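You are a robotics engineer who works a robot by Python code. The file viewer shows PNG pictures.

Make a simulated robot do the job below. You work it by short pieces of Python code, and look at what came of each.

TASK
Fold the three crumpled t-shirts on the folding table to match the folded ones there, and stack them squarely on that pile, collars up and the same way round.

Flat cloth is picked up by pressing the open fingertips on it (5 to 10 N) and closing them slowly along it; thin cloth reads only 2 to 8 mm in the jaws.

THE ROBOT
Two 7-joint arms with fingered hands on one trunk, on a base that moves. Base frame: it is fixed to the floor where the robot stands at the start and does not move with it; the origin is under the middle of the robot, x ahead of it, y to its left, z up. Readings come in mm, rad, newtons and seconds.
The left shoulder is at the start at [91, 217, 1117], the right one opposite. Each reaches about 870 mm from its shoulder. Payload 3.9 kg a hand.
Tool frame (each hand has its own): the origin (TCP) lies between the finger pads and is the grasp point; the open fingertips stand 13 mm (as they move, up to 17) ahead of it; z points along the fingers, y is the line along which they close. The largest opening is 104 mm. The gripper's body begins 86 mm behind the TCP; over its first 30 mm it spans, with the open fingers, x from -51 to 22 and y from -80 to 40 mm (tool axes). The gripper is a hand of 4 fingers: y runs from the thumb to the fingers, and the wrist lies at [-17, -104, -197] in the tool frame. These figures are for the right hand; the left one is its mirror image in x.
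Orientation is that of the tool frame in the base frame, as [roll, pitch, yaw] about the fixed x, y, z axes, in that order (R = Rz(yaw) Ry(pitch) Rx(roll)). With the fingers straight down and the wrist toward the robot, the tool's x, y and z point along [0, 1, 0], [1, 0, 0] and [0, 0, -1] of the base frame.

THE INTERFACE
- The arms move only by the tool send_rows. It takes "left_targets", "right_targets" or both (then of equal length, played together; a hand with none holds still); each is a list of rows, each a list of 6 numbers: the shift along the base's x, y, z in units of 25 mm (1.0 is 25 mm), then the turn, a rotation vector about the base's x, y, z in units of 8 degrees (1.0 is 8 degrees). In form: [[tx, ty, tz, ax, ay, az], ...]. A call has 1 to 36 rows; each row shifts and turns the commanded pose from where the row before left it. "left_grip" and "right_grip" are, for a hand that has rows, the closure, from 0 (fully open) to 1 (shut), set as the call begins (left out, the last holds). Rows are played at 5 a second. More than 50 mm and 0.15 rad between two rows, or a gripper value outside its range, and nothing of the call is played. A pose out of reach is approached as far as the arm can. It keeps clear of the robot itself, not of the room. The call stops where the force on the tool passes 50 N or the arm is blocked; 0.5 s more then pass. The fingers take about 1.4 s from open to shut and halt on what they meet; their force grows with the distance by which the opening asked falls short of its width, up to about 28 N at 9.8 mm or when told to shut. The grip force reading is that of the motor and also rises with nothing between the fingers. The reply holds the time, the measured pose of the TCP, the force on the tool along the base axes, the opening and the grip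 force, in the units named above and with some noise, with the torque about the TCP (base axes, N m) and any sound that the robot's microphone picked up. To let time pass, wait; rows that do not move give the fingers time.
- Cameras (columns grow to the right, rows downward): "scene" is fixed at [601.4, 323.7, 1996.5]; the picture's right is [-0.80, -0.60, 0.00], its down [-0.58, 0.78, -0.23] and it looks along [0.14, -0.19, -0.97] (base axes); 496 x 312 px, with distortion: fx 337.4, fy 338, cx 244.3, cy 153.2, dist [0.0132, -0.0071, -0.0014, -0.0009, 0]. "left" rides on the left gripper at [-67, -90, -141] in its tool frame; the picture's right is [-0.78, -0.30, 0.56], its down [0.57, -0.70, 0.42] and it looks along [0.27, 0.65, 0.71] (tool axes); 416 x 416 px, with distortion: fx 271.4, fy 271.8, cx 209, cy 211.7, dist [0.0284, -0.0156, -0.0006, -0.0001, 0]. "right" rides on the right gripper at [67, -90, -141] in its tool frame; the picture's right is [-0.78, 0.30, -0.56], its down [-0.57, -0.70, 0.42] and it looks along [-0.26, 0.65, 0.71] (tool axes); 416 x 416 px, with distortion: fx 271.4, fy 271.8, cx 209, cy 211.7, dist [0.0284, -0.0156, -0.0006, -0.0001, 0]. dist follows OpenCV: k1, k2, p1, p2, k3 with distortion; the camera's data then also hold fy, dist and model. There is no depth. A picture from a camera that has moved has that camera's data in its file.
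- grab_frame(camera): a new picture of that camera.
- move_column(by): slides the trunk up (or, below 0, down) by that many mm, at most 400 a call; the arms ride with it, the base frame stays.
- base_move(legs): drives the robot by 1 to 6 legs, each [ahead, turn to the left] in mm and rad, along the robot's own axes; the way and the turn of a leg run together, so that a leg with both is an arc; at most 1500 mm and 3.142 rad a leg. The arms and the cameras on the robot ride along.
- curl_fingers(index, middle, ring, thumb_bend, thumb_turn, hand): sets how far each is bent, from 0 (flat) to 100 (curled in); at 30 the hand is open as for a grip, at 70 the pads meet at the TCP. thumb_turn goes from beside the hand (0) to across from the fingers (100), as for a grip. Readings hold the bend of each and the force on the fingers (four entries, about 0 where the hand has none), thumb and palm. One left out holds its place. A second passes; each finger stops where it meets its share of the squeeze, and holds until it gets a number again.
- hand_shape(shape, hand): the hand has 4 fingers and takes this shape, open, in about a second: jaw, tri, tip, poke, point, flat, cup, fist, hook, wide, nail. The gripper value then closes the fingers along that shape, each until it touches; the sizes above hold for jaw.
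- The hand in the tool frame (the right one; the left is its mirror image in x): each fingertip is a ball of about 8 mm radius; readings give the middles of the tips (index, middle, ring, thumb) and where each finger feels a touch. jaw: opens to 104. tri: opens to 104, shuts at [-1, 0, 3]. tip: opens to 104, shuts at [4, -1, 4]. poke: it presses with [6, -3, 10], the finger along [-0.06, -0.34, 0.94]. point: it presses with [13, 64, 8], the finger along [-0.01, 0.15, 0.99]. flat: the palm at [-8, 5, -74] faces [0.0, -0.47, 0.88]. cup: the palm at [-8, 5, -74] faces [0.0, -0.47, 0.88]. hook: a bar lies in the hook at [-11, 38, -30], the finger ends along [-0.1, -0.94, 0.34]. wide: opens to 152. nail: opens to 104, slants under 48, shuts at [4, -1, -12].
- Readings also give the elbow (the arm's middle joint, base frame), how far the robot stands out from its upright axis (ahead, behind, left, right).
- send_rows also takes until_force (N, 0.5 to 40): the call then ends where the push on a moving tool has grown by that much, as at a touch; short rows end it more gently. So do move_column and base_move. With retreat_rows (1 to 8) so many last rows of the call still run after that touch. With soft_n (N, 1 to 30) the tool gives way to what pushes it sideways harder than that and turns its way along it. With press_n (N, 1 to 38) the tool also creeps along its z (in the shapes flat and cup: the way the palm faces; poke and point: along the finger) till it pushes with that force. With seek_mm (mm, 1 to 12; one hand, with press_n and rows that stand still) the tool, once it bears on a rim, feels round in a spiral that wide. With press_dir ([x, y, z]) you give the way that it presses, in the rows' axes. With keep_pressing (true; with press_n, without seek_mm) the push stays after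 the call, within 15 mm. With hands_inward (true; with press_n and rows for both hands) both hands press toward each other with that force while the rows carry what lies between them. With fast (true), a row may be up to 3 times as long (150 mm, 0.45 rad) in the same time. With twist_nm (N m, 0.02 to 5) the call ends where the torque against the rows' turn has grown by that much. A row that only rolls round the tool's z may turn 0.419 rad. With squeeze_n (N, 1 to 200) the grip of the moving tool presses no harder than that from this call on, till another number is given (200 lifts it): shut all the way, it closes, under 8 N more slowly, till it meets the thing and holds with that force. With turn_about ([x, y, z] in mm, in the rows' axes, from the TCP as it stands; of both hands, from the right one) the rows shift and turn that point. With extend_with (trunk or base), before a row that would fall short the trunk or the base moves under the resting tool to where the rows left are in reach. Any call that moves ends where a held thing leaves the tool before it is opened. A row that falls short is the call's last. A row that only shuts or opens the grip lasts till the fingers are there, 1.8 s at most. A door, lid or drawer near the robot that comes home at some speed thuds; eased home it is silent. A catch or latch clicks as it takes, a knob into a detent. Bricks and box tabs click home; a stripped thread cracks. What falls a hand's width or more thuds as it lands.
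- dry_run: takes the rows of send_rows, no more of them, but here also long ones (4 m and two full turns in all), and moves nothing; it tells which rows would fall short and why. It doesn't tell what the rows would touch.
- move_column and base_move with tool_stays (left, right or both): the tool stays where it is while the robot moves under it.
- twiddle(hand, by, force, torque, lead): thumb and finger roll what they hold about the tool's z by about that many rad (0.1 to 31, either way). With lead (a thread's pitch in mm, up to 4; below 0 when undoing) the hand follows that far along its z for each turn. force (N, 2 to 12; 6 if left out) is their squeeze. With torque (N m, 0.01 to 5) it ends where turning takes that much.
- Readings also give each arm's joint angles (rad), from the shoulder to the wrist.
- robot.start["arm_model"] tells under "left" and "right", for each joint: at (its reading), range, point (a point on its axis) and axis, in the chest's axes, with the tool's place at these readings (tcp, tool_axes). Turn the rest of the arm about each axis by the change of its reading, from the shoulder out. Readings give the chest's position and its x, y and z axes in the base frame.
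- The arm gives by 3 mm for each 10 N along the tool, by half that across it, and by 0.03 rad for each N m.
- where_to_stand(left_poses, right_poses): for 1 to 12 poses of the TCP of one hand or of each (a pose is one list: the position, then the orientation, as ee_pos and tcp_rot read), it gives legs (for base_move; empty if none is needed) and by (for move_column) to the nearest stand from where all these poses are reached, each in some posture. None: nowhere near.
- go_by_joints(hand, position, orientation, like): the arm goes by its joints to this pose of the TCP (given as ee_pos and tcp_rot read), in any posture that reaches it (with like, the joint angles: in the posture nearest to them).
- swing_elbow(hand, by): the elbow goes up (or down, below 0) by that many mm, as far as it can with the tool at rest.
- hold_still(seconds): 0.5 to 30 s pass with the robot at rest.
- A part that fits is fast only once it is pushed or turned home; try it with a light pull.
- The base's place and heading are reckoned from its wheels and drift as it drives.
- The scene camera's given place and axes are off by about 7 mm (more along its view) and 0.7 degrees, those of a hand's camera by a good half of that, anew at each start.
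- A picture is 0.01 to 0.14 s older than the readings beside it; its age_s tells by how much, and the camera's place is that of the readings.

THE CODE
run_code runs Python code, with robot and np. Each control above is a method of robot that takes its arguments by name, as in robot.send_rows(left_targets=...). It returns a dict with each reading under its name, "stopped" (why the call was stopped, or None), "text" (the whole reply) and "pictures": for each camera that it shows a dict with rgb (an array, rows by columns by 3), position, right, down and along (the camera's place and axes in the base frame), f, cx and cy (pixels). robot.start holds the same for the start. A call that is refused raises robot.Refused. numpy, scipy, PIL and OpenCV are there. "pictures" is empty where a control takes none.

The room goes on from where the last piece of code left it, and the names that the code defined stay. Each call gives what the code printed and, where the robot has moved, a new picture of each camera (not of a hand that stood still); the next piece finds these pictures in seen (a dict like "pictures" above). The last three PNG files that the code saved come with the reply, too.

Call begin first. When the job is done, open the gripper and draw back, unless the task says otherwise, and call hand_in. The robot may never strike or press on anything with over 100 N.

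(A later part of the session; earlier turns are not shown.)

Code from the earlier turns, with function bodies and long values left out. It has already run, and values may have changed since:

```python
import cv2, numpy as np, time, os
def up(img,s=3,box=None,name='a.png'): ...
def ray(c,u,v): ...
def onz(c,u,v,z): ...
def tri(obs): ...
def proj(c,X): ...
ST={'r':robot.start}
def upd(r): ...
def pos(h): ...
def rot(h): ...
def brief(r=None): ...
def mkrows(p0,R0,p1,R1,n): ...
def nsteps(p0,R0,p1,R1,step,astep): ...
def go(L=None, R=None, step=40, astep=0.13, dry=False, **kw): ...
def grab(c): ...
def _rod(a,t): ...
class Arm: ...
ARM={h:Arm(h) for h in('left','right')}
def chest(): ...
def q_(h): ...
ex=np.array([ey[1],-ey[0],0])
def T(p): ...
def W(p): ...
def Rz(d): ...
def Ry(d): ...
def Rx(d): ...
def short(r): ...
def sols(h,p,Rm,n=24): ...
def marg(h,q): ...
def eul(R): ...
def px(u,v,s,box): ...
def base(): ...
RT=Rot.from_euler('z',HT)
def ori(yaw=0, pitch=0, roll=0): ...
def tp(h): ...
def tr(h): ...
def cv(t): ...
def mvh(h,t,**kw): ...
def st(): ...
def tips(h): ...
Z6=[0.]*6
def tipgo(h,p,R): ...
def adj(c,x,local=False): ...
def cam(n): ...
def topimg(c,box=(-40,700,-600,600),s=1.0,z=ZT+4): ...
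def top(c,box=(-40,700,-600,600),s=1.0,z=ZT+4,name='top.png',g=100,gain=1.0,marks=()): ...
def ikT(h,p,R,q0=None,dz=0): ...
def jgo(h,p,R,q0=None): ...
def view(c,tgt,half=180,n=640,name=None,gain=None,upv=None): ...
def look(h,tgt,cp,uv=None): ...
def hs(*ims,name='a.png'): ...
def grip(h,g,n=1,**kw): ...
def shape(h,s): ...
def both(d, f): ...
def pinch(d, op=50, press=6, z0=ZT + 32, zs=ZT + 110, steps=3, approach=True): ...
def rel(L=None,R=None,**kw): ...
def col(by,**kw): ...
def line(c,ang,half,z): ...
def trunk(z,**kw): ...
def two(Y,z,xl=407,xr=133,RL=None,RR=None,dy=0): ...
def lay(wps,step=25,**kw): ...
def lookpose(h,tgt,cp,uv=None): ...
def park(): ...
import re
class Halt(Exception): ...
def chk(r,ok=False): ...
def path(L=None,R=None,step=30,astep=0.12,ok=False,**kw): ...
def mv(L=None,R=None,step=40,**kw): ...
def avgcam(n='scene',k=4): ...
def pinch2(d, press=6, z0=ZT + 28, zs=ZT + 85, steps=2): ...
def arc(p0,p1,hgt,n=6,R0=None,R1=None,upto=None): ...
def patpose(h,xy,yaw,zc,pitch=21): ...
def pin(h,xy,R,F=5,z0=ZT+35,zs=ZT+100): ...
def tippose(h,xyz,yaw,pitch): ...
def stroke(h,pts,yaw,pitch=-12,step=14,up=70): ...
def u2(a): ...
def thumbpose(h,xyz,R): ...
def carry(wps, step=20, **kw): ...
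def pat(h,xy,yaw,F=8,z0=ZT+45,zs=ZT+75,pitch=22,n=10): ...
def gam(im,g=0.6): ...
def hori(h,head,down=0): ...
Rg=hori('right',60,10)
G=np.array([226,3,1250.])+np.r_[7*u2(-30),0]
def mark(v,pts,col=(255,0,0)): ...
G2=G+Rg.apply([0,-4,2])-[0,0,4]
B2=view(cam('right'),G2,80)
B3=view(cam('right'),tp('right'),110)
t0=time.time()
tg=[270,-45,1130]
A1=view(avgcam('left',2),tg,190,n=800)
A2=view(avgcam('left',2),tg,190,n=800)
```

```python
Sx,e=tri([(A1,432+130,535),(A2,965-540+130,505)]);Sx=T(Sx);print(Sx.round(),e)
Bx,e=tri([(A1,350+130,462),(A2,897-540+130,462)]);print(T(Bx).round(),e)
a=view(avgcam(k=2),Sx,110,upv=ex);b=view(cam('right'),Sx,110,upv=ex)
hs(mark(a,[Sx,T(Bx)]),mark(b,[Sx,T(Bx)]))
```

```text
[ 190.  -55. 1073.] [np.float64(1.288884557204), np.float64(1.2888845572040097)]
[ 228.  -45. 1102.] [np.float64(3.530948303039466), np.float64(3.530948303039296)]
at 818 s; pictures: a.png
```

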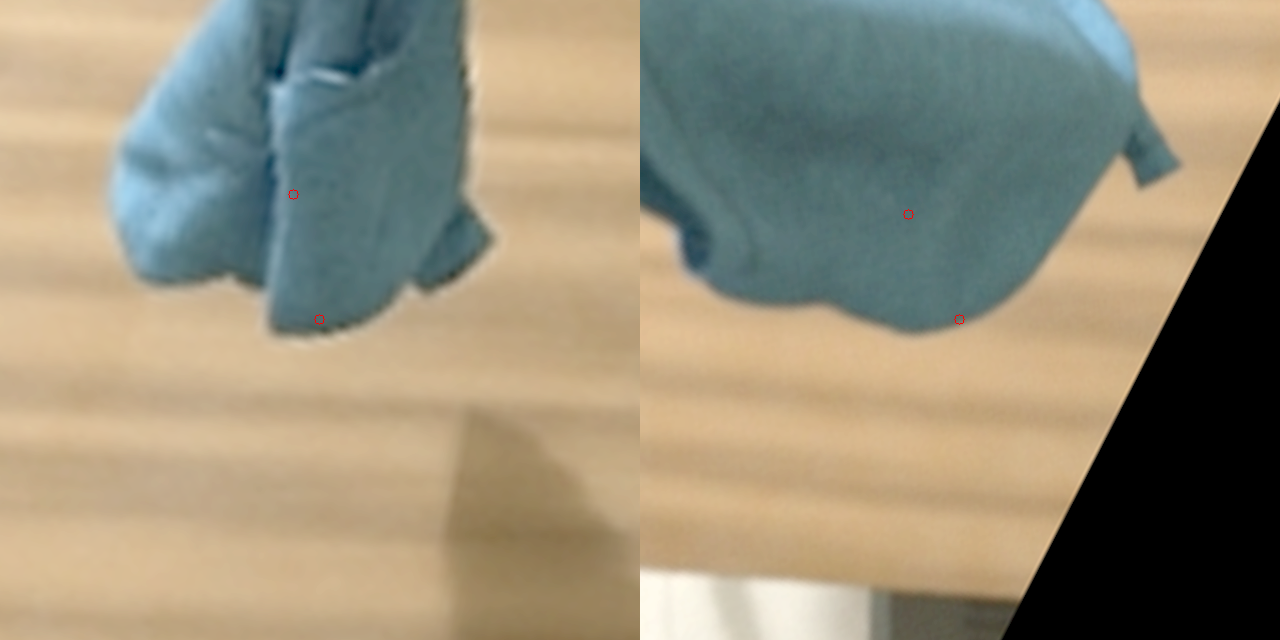

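```python
t0=time.time()
mv(R=([270,-45,1400],ori(55)))
G=np.r_[np.array([270,-45])+70*u2(122),1090]
Lg=hori('left',-62,15);pre=G-75*Lg.apply([0,0,1]);print(G,ikT('left',pre,Lg))
mv(L=(pre-50*Lg.apply([0,0,1]),Lg),left_grip=1-56/104);mv(L=(pre,Lg));upd(robot.hold_still(seconds=.5));st()
M=[G,G+Lg.apply([0,36,3]),G+Lg.apply([0,-36,3])]
B1=view(avgcam('left',2),G,100);B2=view(avgcam(k=2),G,110,upv=ex)
hs(mark(B1,M),mark(B2,M));print(time.time()-t0)
```

```text
[ 232.9056515    14.36336673 1090.        ] (array([-0.50901503,  0.19285868, -0.42513271,  2.05392716,  0.46733668,
       -0.1775305 ,  0.9271158 ]), np.float64(0.2334035562211489))
  left [ 199.   79. 1107.] F [ 0.6 -0.4  0.3] w 56.0 gf 0.0 q [ 0.   1.  -0.9  2.1  2.2  0.6 -0. ]
  right [ 269.  -46. 1400.] F [-0.2 -0.6 -0.1] w 0.0 gf 28.3 q [ 1.   0.9 -0.6  2.   1.3 -1.4  0.2]
121.91220235824585
at 826 s; pictures: scene, right, left, a.png
```

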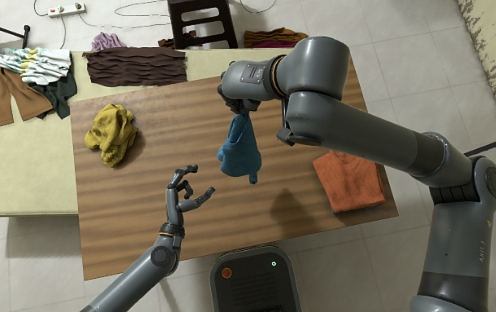

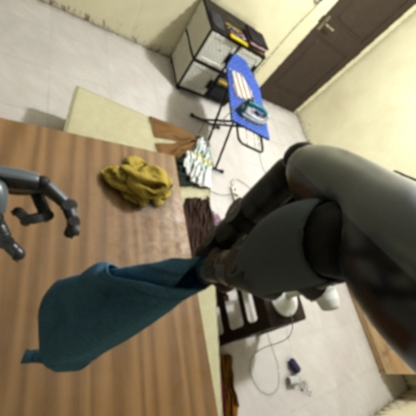

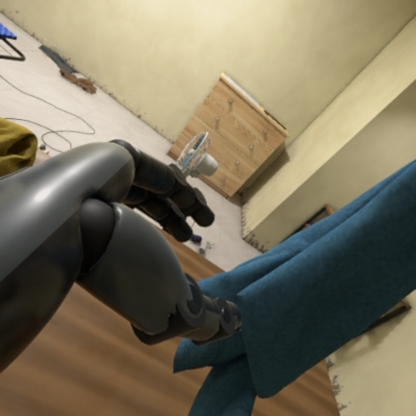

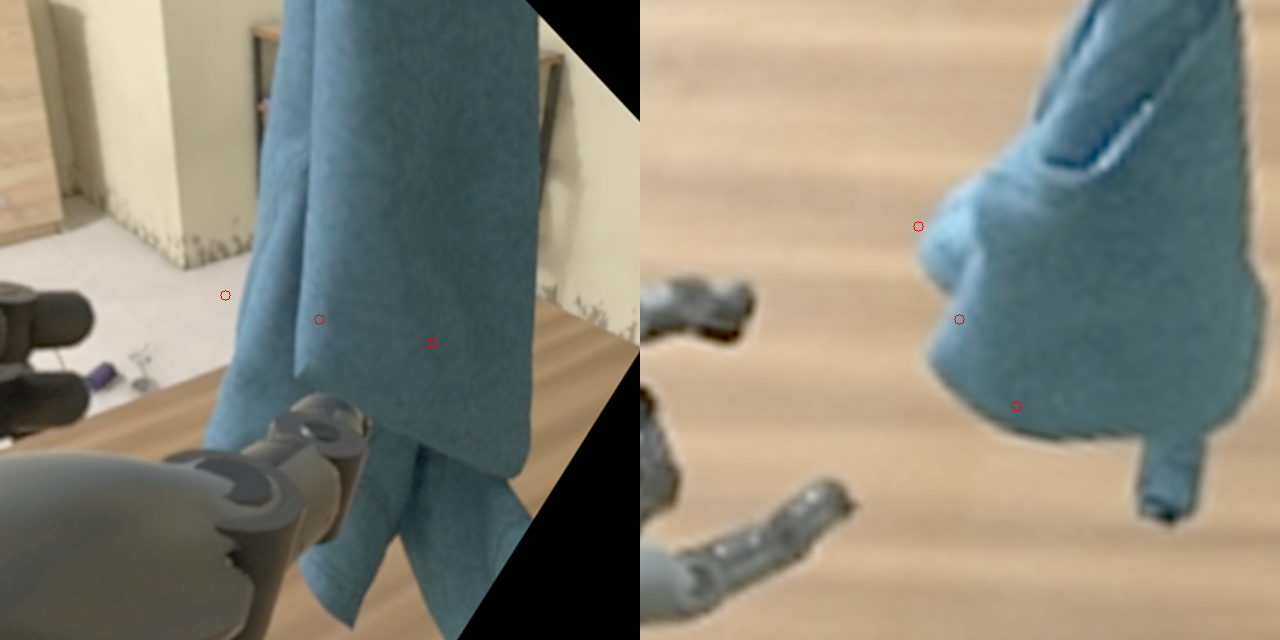

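```python
t0=time.time()
Lg=hori('left',-72,15);G=np.array([222,9,1090.])
mv(L=(G-55*Lg.apply([0,0,1]),Lg),left_grip=1-46/104);mv(L=(G,Lg),step=12)
grip('left',.8,n=2);grip('left',1,n=4)
path(L=[([215,70,1110],None),([240,150,1200],hori('left',-72,45)),([270,160,1270],ori(-45,15))],R=[([270,-45,1390],None),([270,-100,1330],None),([270,-130,1290],ori(35))],step=22)
upd(robot.hold_still(seconds=.5));st()
hs(gam(view(avgcam(k=2),[270,15,1120],240,upv=ex)['rgb'],.8)); print(time.time()-t0)
```

```text
left [ 272.  159. 1270.] F [0.1 0.2 0. ] w 0.5 gf 27.5 q [ 2.3  1.3 -2.6  2.2  2.7  0.  -0.7]
  right [ 271. -129. 1291.] F [-0.4  0.  -0.2] w 0.0 gf 27.6 q [ 0.7  1.  -0.6  2.2  1.  -1.3  0.5]
237.95077347755432
at 837 s; pictures: scene, right, left, a.png
```

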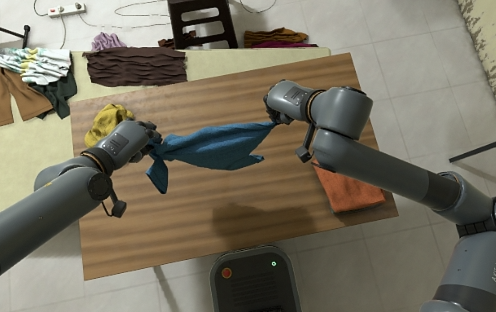

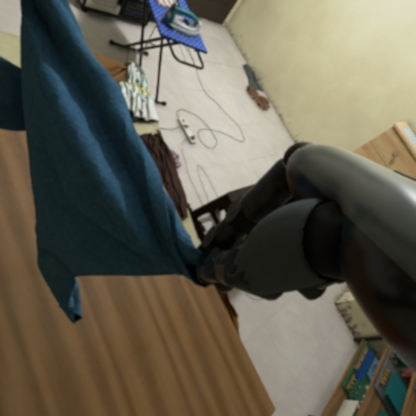

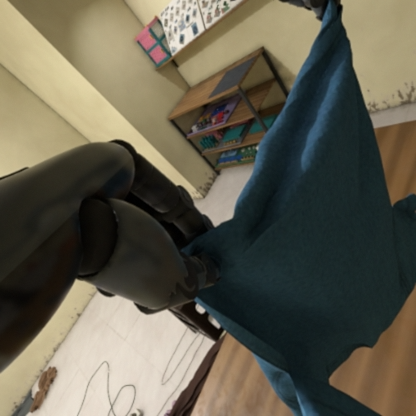

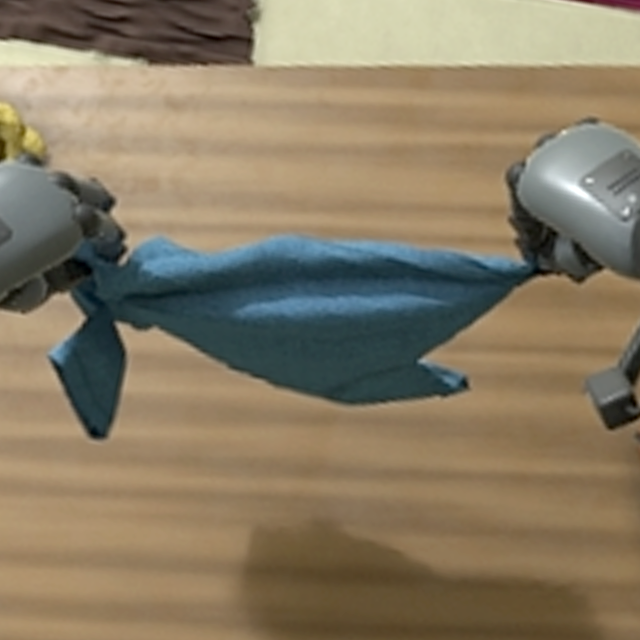

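```python
cl=avgcam('left',3);cr=avgcam('right',3)
a=cv2.resize(cl['rgb'][270:416,250:416],None,fx=4.5,fy=4.5,interpolation=cv2.INTER_CUBIC);a=np.clip(a*3.,0,255).astype(np.uint8)
b=cv2.resize(cr['rgb'][0:200,0:130],None,fx=3.3,fy=3.3,interpolation=cv2.INTER_CUBIC);b=np.clip(b*3.,0,255).astype(np.uint8)
hs(a,b)
```

```text
at 838 s; pictures: a.png
```

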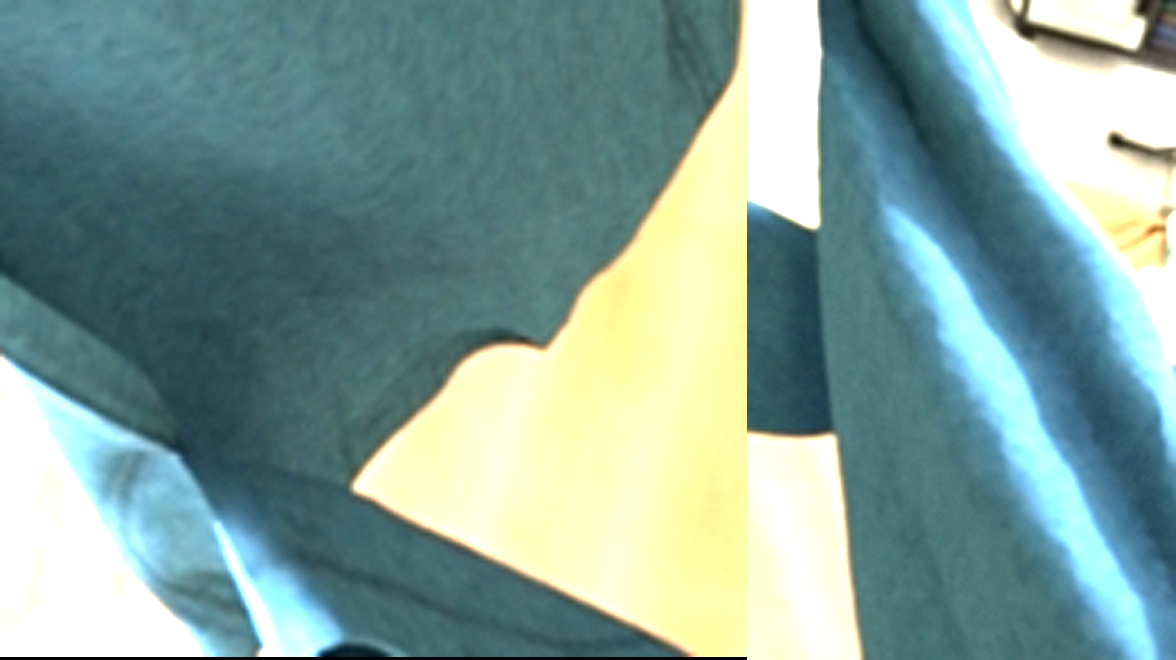

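```python
t0=time.time()
print(ST['r']['left_elbow'],ikT('left',tp('left'),tr('left')))
r=path(L=[([430,165,1260],ori(-35,15)),([400,165,1180],None)],R=[([430,-145,1260],ori(25,15)),([400,-145,1180],None)],step=25,dry=True)
q,e=ikT('left',tp('left'),tr('left'))
a=ARM['left'];qa=q_('left');c,Rc=chest()
print([np.round(T(c+Rc@a.fk(qa+(q-qa)*f)[0])-tp('left')).tolist() for f in(.25,.5,.75)])
```

```text
[816.0, 685.6, 1676.2] (array([ 0.2629967 ,  1.15431347, -0.33068279,  2.25399326,  1.13994528,
       -0.86612578,  0.11321542]), np.float64(0.03895492477521721))
11 ['every row is in reach']
[[-66.0, -116.0, -38.0], [-95.0, -170.0, -32.0], [-58.0, -143.0, -10.0]]
at 838 s; pictures: scene
```

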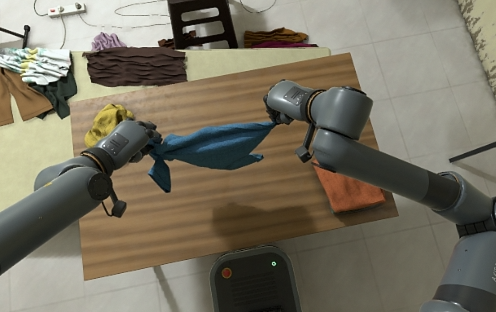

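```python
t0=time.time()
r=upd(robot.swing_elbow(hand='left',by=-330));short(r);st();print(r['left_elbow'])
path(L=[([430,165,1250],ori(-35,15))],R=[([430,-145,1250],ori(25,15))],step=30);st()
print(time.time()-t0)
```

```text
! left hand out of reach, approached as far as the arm can: row 1
  left [ 272.  159. 1270.] F [ 0.3  0.3 -0.3] w 0.5 gf 27.9 q [ 2.3  1.3 -2.6  2.2  2.7  0.  -0.7]
  right [ 271. -129. 1291.] F [ 0.4 -0.3  0. ] w 0.0 gf 28.0 q [ 0.7  1.  -0.6  2.2  1.  -1.3  0.5]
[816.0, 685.6, 1676.2]
  left [ 428.  163. 1252.] F [-0.9 -0.4 -0.6] w 0.5 gf 27.8 q [ 2.   1.  -2.3  1.6  2.6 -0.  -0.5]
  right [ 431. -145. 1249.] F [0.9 0.9 0.6] w 0.0 gf 27.6 q [ 0.7  0.8 -0.7  1.7  0.8 -0.9  0.4]
79.52883744239807
at 841 s; pictures: scene, right, left
```

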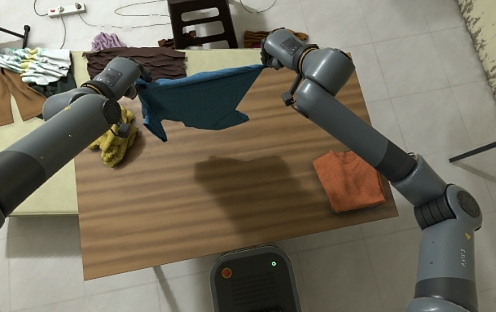

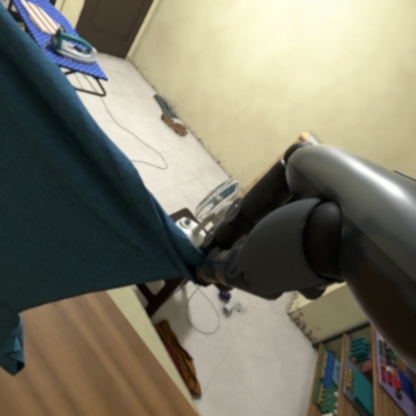

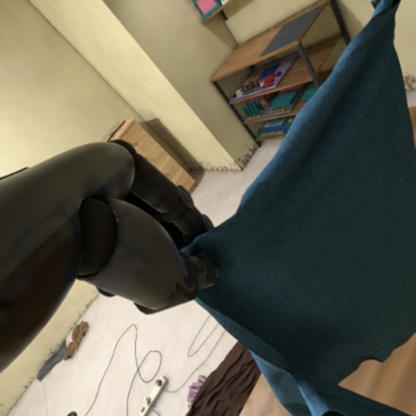

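```python
t0=time.time()
r=upd(robot.swing_elbow(hand='left',by=-300));short(r);st()
col(-50)
path(L=[([400,165,1160],None),([320,165,1080],ori(-40,8))],R=[([400,-145,1165],None),([320,-145,1090],ori(25,8))],step=25);st()
col(-100)
path(L=[([190,165,920],ori(-45,0))],R=[([170,-145,925],ori(25,0))],step=25);st()
col(-50)
path(L=[([125,165,800],ori(-45,0))],R=[([85,-140,800],ori(25,0))],step=20);st()
top(avgcam(k=2),box=(0,600,-350,350),s=1.5,gain=1.2);print(time.time()-t0)
```

```text
! left hand out of reach, approached as far as the arm can: row 1
  left [ 428.  163. 1252.] F [ 0.  -1.1 -0.4] w 0.5 gf 27.5 q [ 2.   1.  -2.3  1.6  2.6 -0.  -0.5]
  right [ 431. -145. 1249.] F [-0.2  0.5 -0.5] w 0.0 gf 28.4 q [ 0.7  0.8 -0.7  1.7  0.8 -0.9  0.4]
  left [ 319.  163. 1079.] F [0.9 0.  0.3] w 0.5 gf 28.0 q [ 1.9  0.9 -2.5  1.9  2.5  0.2 -0.5]
  right [ 321. -144. 1090.] F [0.4 0.5 0.7] w 0.0 gf 28.3 q [ 0.4  0.8 -0.7  1.9  0.5 -0.9  0.5]
  left [189. 164. 918.] F [ 0.8 -0.3 -0.4] w 0.5 gf 28.1 q [ 1.9  0.9 -2.6  2.1  2.8  0.4 -0.8]
  right [ 171. -145.  926.] F [-0.   0.8  0.3] w 0.0 gf 27.9 q [ 0.1  0.9 -0.8  2.2  0.3 -1.   0.7]
  left [126. 165. 798.] F [-0.1  1.1  0.3] w 0.5 gf 27.8 q [ 1.6  0.8 -2.5  2.1  2.7  0.6 -0.8]
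  right [  85. -140.  800.] F [0.5 0.9 1.9] w 0.0 gf 27.8 q [-0.2  0.9 -0.9  2.2 -0.1 -0.8  0.7]
331.6975853443146
at 855 s; pictures: scene, right, left, top.png
```

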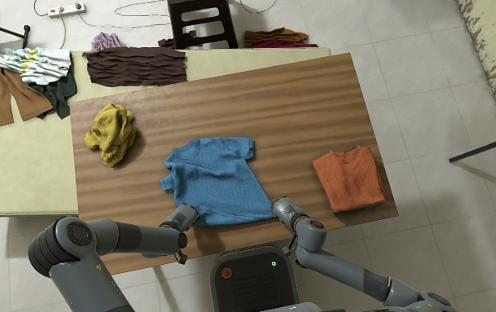

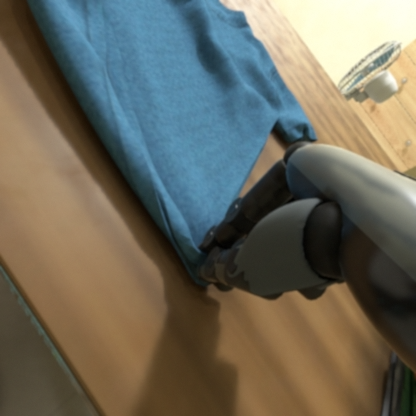

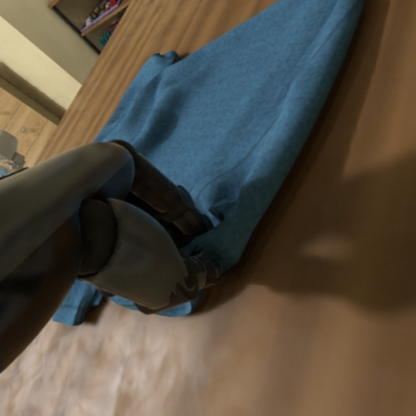

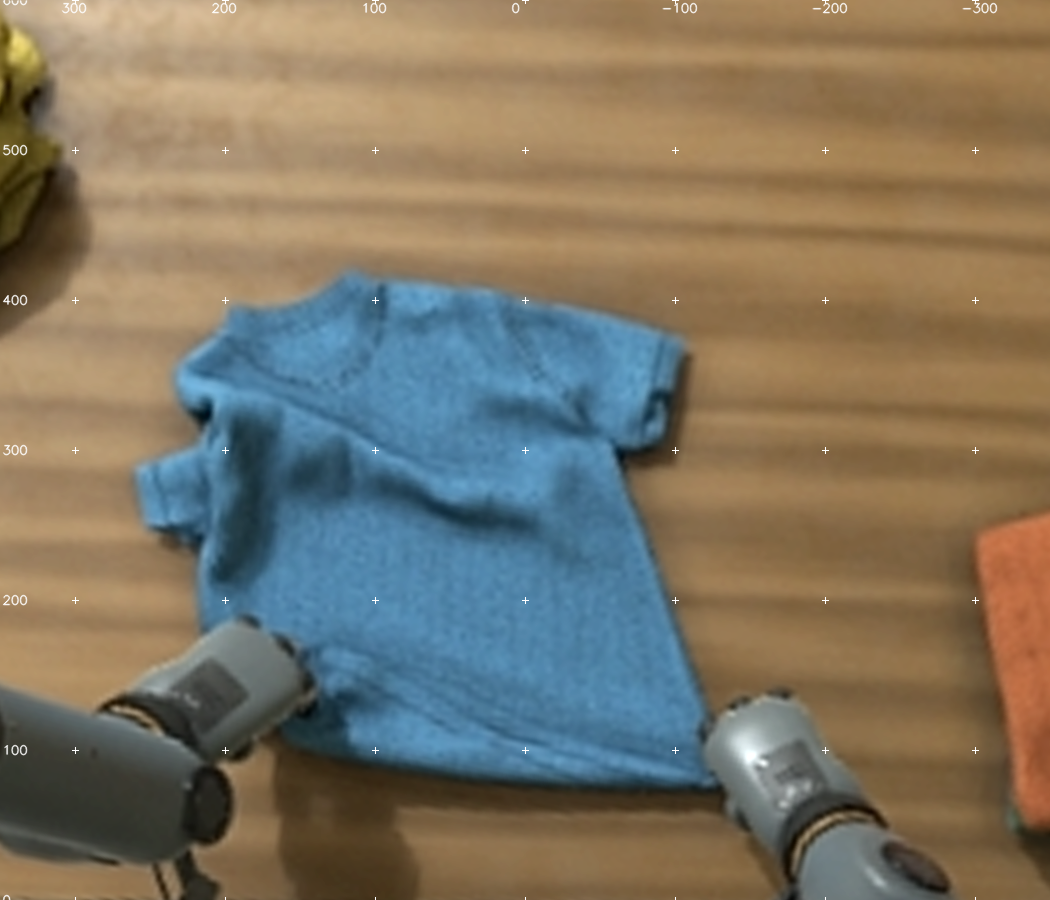

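```python
t0=time.time()
grip('left',.55);rel(L=[0,0,60],step=15);mv(L=([220,220,990],ori(-45)),ok=True)
jgo('left',[230,250,1000],ori(-45));st()
c1=look('left',[150,130,790],[120,270,1060],uv=(300,200));st()
top(avgcam('left',2),box=(40,300,-20,280),s=3,g=50,z=792,gain=1.4);print(time.time()-t0,chest()[0])
```

```text
! left hand out of reach, approached as far as the arm can: row 2 (row 2: joint 3, 5 at its end (1 is at the shoulder); short by 35.0 mm and 0.017 rad)
  left [ 231.  251. 1000.] F [-0.8  0.4  0. ] w 47.4 gf 0.1 q [ 0.1  1.3 -0.2  2.2  1.3 -1.  -0.1]
  right [  85. -139.  800.] F [ 0.5  0.8 -0.3] w 0.0 gf 28.0 q [-0.2  0.9 -0.9  2.2 -0.1 -0.8  0.7]
  left [187. 240. 895.] F [ 0.  -0.6  0.8] w 47.4 gf 0.0 q [ 0.2  1.2 -0.5  2.   1.4 -1.  -0.2]
  right [  85. -139.  800.] F [-0.2  0.1  1. ] w 0.0 gf 27.9 q [-0.2  0.9 -0.9  2.2 -0.1 -0.8  0.7]
156.86933207511902 [ 373.3  538.1 1281.2]
at 864 s; pictures: scene, left, top.png
```

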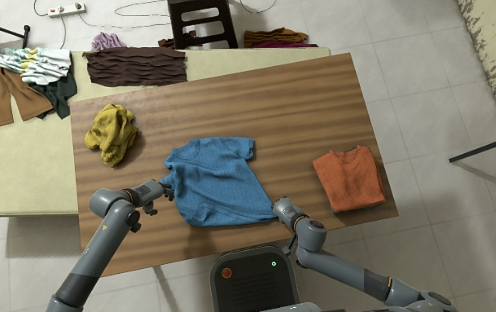

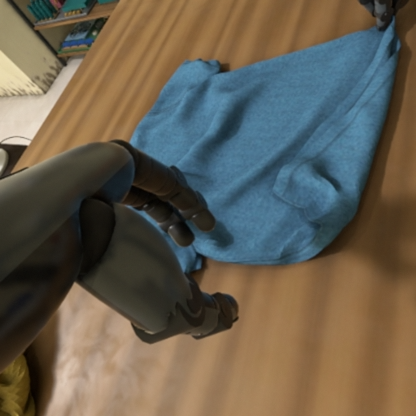

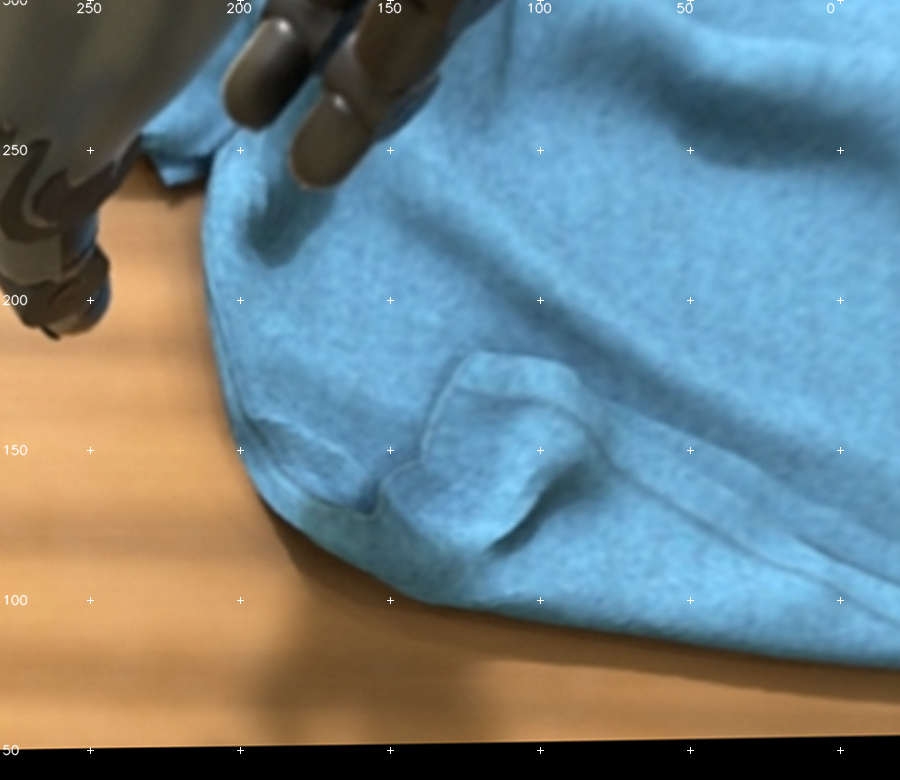

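```python
t0=time.time()
Rl=ori(-55);g=1-30/104
mv(L=([166,112,860],Rl),left_grip=g);mv(L=([166,112,797],Rl),step=12);st()
for k in(.85,1): grip('left',k,n=2)
grip('left',1,n=2)
path(L=[([160,114,840],None),([130,125,880],None)],step=14);st()
hs(gam(view(cam('left'),tp('left')-[0,0,30],110)['rgb'],.8),gam(view(cam('right'),tp('left')-[0,0,30],130)['rgb'],.8));print(time.time()-t0)
```

```text
left [164. 114. 797.] F [ 0.7  0.7 -0.4] w 28.6 gf 0.0 q [ 0.1  0.9 -0.8  2.   0.7 -0.8 -0.1]
  right [  85. -139.  800.] F [ 0.3 -0.1  1. ] w 0.0 gf 28.1 q [-0.2  0.9 -0.9  2.2 -0.1 -0.8  0.7]
  left [128. 125. 880.] F [ 0.3 -0.6 -0.2] w 0.0 gf 27.7 q [-0.   1.  -0.7  2.3  0.7 -0.9  0.1]
  right [  85. -139.  800.] F [0.2 0.3 0.8] w 0.0 gf 27.8 q [-0.2  0.9 -0.9  2.2 -0.1 -0.8  0.7]
171.03662085533142
at 872 s; pictures: scene, left, a.png
```

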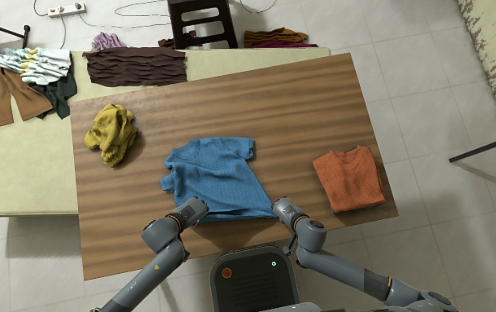

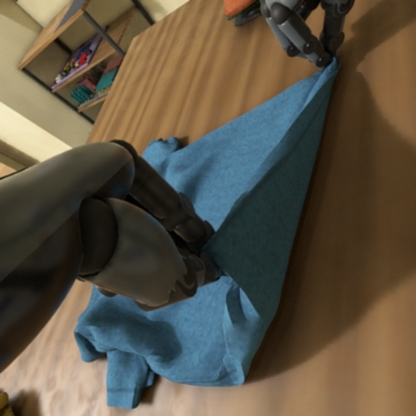

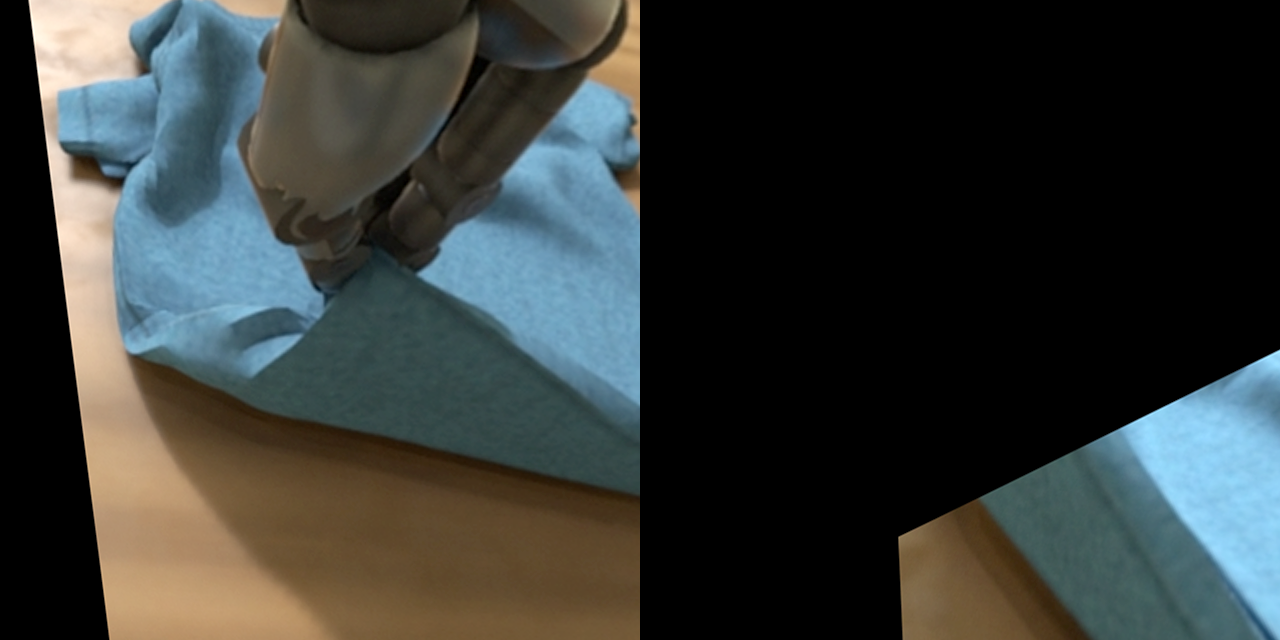

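```python
t0=time.time()
path(L=[([140,135,900],None),([230,137,1040],ori(-45))],R=[([125,-135,900],None),([230,-137,1040],ori(25))],step=25)
trunk(1480);upd(robot.hold_still(seconds=.5));st()
c0=avgcam(k=2);cl=cam('left');cr=cam('right')
Lw=[];Rw=[]
for f in(.33,.66,1):
    l,r_=line([230+40*f,-200*f],-90*f,138,1245);Lw.append((l,ori(-45-20*f,28*f)));Rw.append((r_,ori(25+35*f)))
path(L=Lw,R=Rw,step=22);upd(robot.hold_still(seconds=.5));st()
hs(gam(view(c0,[230,0,1050],260,upv=ex)['rgb'],.8),gam(view(avgcam(k=2),[270,-200,1000],260,upv=ex)['rgb'],.8));print(time.time()-t0)
```

```text
left [ 233.  137. 1238.] F [-0.5 -0.  -0.2] w 0.0 gf 27.6 q [ 0.4  1.1 -0.5  2.3  1.  -1.2  0.3]
  right [ 229. -140. 1238.] F [ 0.5  0.7 -1.1] w 0.0 gf 28.0 q [ 0.4  1.  -0.6  2.3  0.7 -1.3  0.6]
  left [ 407. -202. 1247.] F [-2.   0.4  0.1] w 0.0 gf 27.8 q [ 1.   0.2 -0.8  1.2  1.2 -0.6 -0.3]
  right [ 133. -200. 1245.] F [ 0.9  0.4 -1.5] w 0.0 gf 28.0 q [ 0.   0.4  0.   2.5  1.  -1.8 -0.4]
148.0598180294037
at 884 s; pictures: scene, right, left, a.png
```

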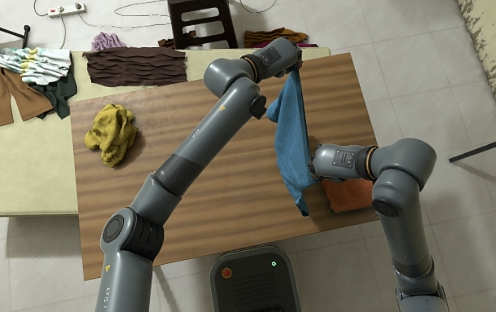

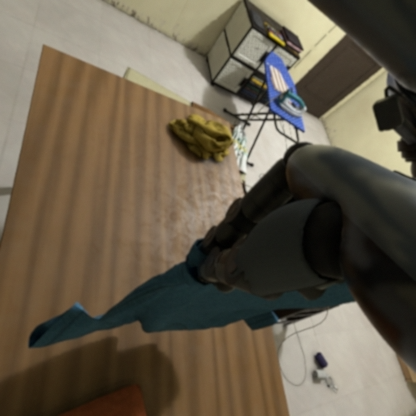

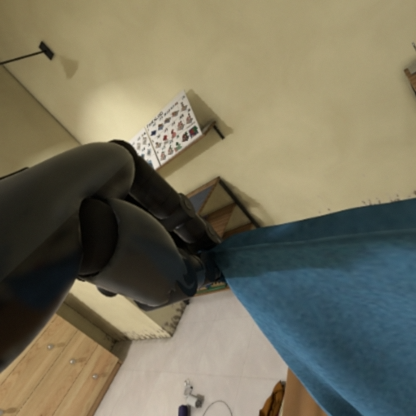

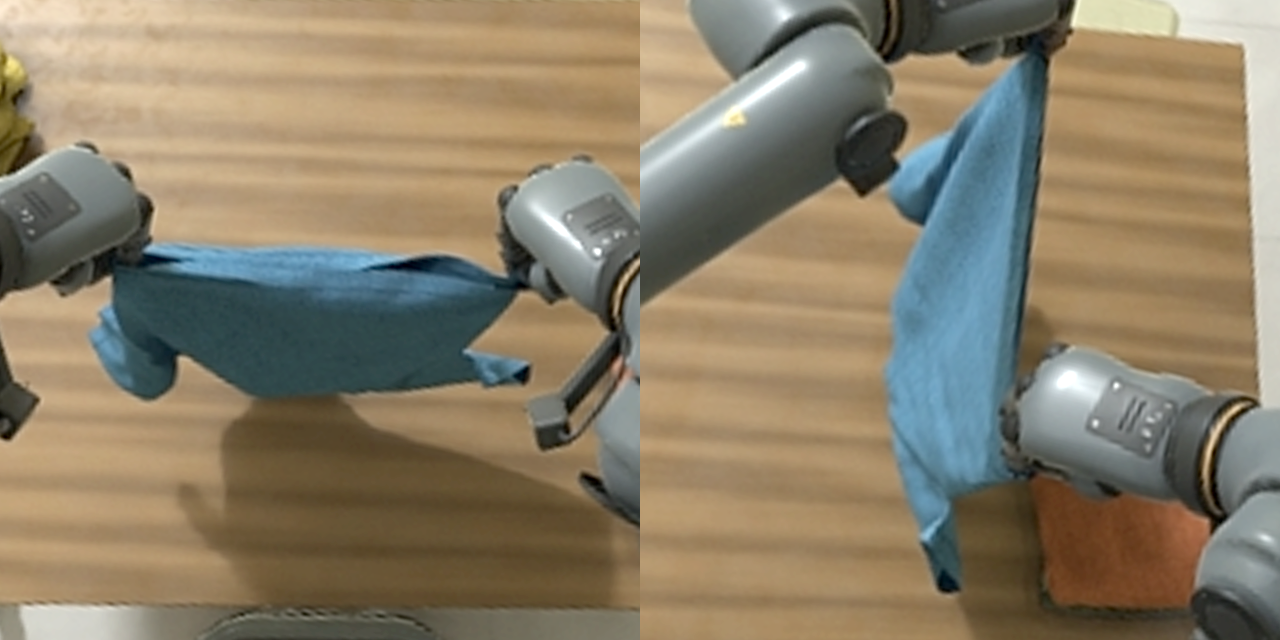

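```python
t0=time.time()
def shake(v,n=4):
    d=RT.apply(v)/25;a=[*map(float,d),0,0,0];b=[*map(float,-d),0,0,0]
    rows=[a,b]*n+[Z6]*3
    return chk(upd(robot.send_rows(left_targets=rows,right_targets=rows)))
rel(L=[0,40,0],R=[3,40,0],step=20)
shake([0,40,28],4);upd(robot.hold_still(seconds=.8));st()
hs(gam(view(avgcam(k=2),[270,-160,1000],260,upv=ex)['rgb'],.8));print(time.time()-t0)
```

```text
left [ 406. -159. 1246.] F [-0.2 -0.6 -1.1] w 0.0 gf 28.2 q [ 1.   0.3 -0.8  1.3  1.2 -0.7 -0.4]
  right [ 136. -157. 1243.] F [ 1.5 -0.6 -0.8] w 0.0 gf 27.7 q [ 0.1  0.4 -0.1  2.5  0.9 -1.8 -0.3]
70.15327000617981
at 892 s; pictures: scene, right, left, a.png
```

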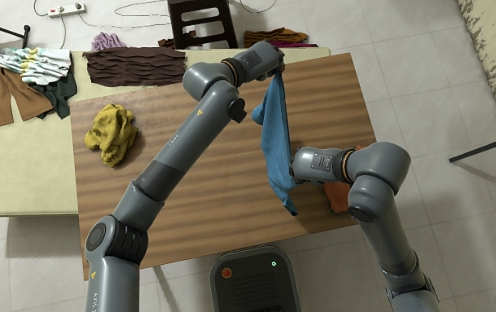

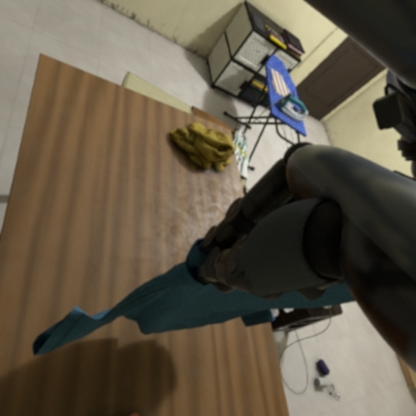

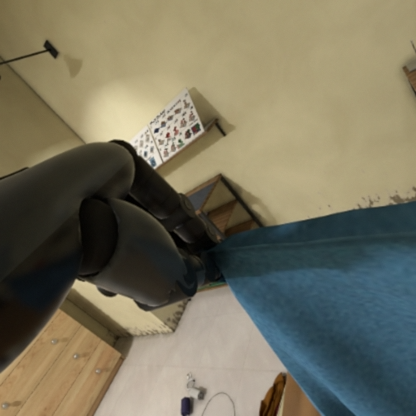

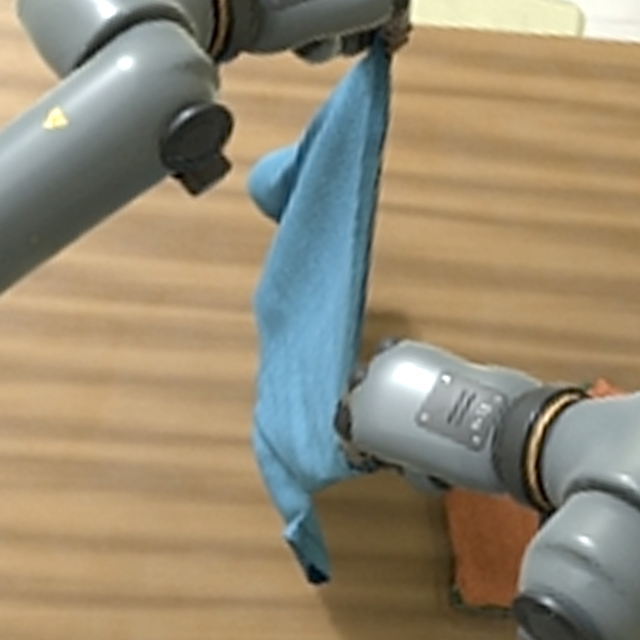

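```python
t0=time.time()
XL,XR=407,133
lay([(-205,1235,XL,XR,ori(-62,30),ori(72))])
lay([(-165,1190,XL,XR),(-20,1070,XL,XR,ori(-60,22),ori(65))]);st()
trunk(1310,tool_stays='both')
lay([(120,910,XL,XR,ori(-60,8),ori(60))]);st()
trunk(1200,tool_stays='both')
lay([(195,825,XL+1,XR-1,ori(-60),ori(50)),(218,797,XL+1,XR-2)],step=20);st()
grip('both',0.65);rel(L=[0,15,100],R=[0,15,100],step=25)
park();cs=avgcam();top(cs,box=(0,560,-280,320),s=1.8,g=50,gain=1.2);st();print(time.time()-t0,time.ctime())
```

```text
left [ 406.  -19. 1070.] F [-0.6  0.  -0.5] w 0.0 gf 28.1 q [ 0.7  0.4 -0.8  1.2  1.4 -0.6 -0.7]
  right [ 133.  -20. 1072.] F [ 1.5 -0.1  0.1] w 0.0 gf 28.3 q [ 0.   0.4 -0.7  2.1  0.5 -1.3 -0.3]
  left [408. 118. 909.] F [-0.6 -0.  -0.2] w 0.0 gf 27.8 q [ 0.7  0.6 -0.7  1.2  1.4 -0.8 -0.7]
  right [131. 120. 911.] F [ 0.1 -0.3  0.5] w 0.0 gf 28.0 q [ 0.3  0.2 -1.   1.9  0.3 -1.2  0.1]
  left [409. 216. 796.] F [-1.2 -0.4  1. ] w 0.0 gf 28.0 q [ 0.8  0.7 -0.7  1.1  1.5 -1.  -0.8]
  right [130. 218. 797.] F [ 1.4 -0.6  2.7] w 0.0 gf 27.8 q [ 0.6  0.1 -1.3  1.6  0.2 -1.1  0.6]
  ! stopped in row 3 (right hand): the held thing left the tool; the commanded pose is now the measured one
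  left [409. 219. 817.] F [ 0.7  0.5 -0.5] w 36.9 gf 0.0 q [ 0.8  0.8 -0.7  1.2  1.5 -1.  -0.8]
  right [130. 219. 815.] F [ 0.8 -0.3 -0.3] w 36.1 gf 0.1 q [ 0.6  0.1 -1.3  1.7  0.2 -1.2  0.6]
Traceback (most recent call last):
  File "code23", line 18, in rel
    return mv(L=None if L is None else (tp('left')+L,None),R=None if R is None else (tp('right')+R,None),**kw)
  File "code48", line 27, in mv
    return path(L=None if L is None else [L],R=None if R is None else [R],step=step,**kw)
  File "code48", line 23, in path
    r=chk(upd(robot.send_rows(**{h+'_targets':v[i:i+36] for h,v in rows.items()},**kw)),ok)
  File "code48", line 8, in chk
    if (m or r['stopped']) and not ok: st();raise Halt('fell short or stopped')
                                            ^^^^^^^^^^^^^^^^^^^^^^^^^^^^^^^^^^^
Halt: fell short or stopped
at 912 s; pictures: scene, right, left
```

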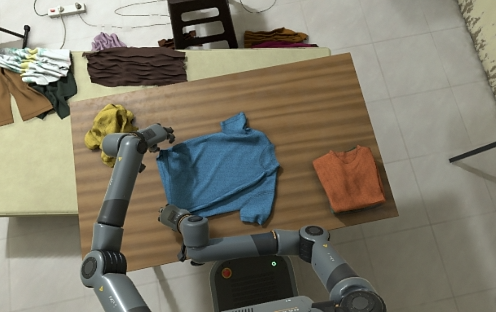

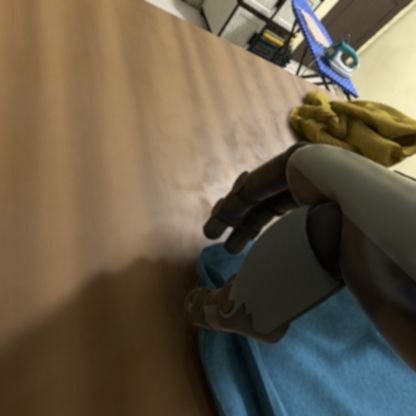

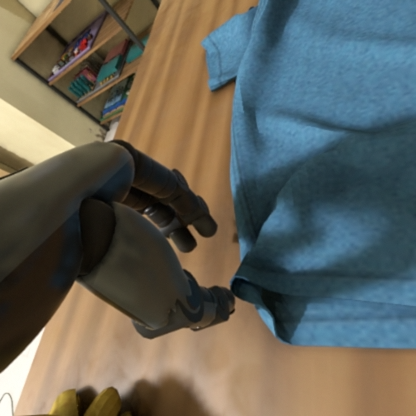

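```python
t0=time.time()
def chk(r,ok=False):
    short(r)
    m=re.findall(r'short by ([\d.]+) mm',r['text'])
    if (m or r['stopped']) and not ok: st();raise Halt('fell short or stopped')
    return r
def away(L=None,R=None,step=25):
    tg={h:tp(h)+v for h,v in(('left',L),('right',R)) if v is not None}
    for k in range(3):
        r=mv(**both(tg,lambda h,v:(v,None)),step=step,ok=True)
        if not (r['stopped'] and 'held thing' in r['stopped']): break
    if r['stopped']: raise Halt(r['stopped'])
away(L=[0,10,85],R=[0,10,85])
park(); cs=avgcam(); top(cs,box=(0,560,-280,320),s=1.8,g=50,gain=1.2); st(); print(time.time()-t0)
```

```text
left [ 252.  341. 1000.] F [0.9 0.1 0.4] w 36.9 gf 0.0 q [ 0.3  1.5 -0.2  1.9  2.  -1.1 -0.7]
  right [ 251. -339.  998.] F [0.  0.8 0. ] w 37.0 gf 0.0 q [ 0.3  1.1  0.   1.9  1.6 -1.5 -0.6]
59.31363868713379
at 917 s; pictures: scene, right, left, top.png
```

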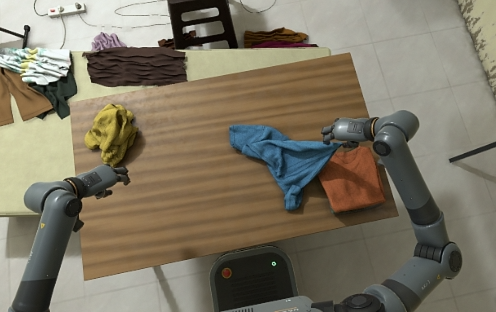

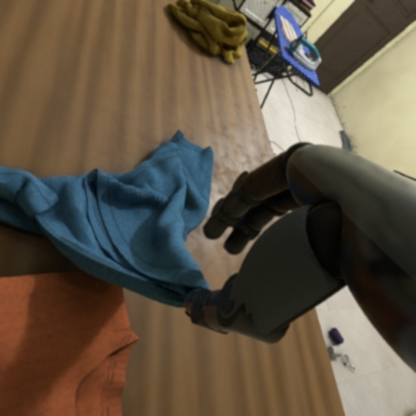

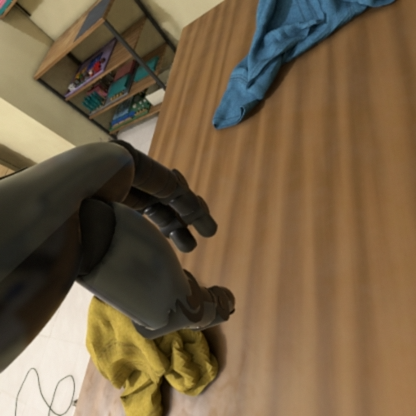

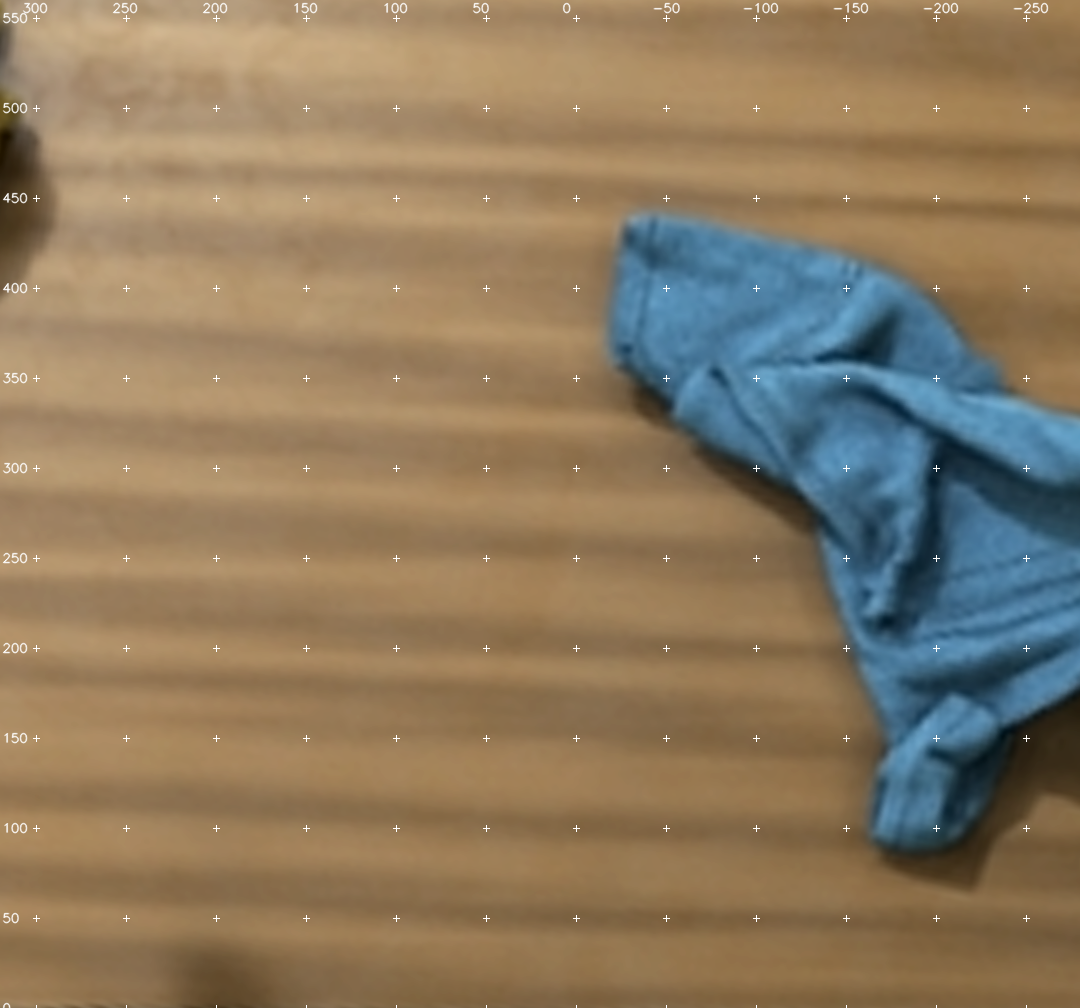

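```python
t0=time.time()
a=view(avgcam('right',2),tips('right')[3],50)
mv(R=([280,-120,1030],ori(60)),step=25)
c1=look('left',tips('right')[3],[190,130,1080],uv=(300,200));b=view(avgcam('left',2),tips('right')[3],70)
hs(gam(a['rgb']),gam(b['rgb'],.8));st();print(ST['r']['right_fingertips'],time.time()-t0)
```

```text
left [264.  -7. 989.] F [ 0.2  0.1 -0.7] w 37.0 gf 0.0 q [ 0.4  0.9 -0.6  2.   1.8 -0.5  0.2]
  right [ 280. -119. 1031.] F [-0.3 -0.8 -0.6] w 37.1 gf 0.0 q [ 0.7  0.9 -0.4  2.   1.3 -1.4 -0.1]
[[8.5, 25.9, 3.6], [-10.4, 26.0, 4.0], [-29.7, -6.7, -54.5], [0.7, -27.4, 3.0]] 46.914528131484985
at 922 s; pictures: scene, right, left, a.png
```

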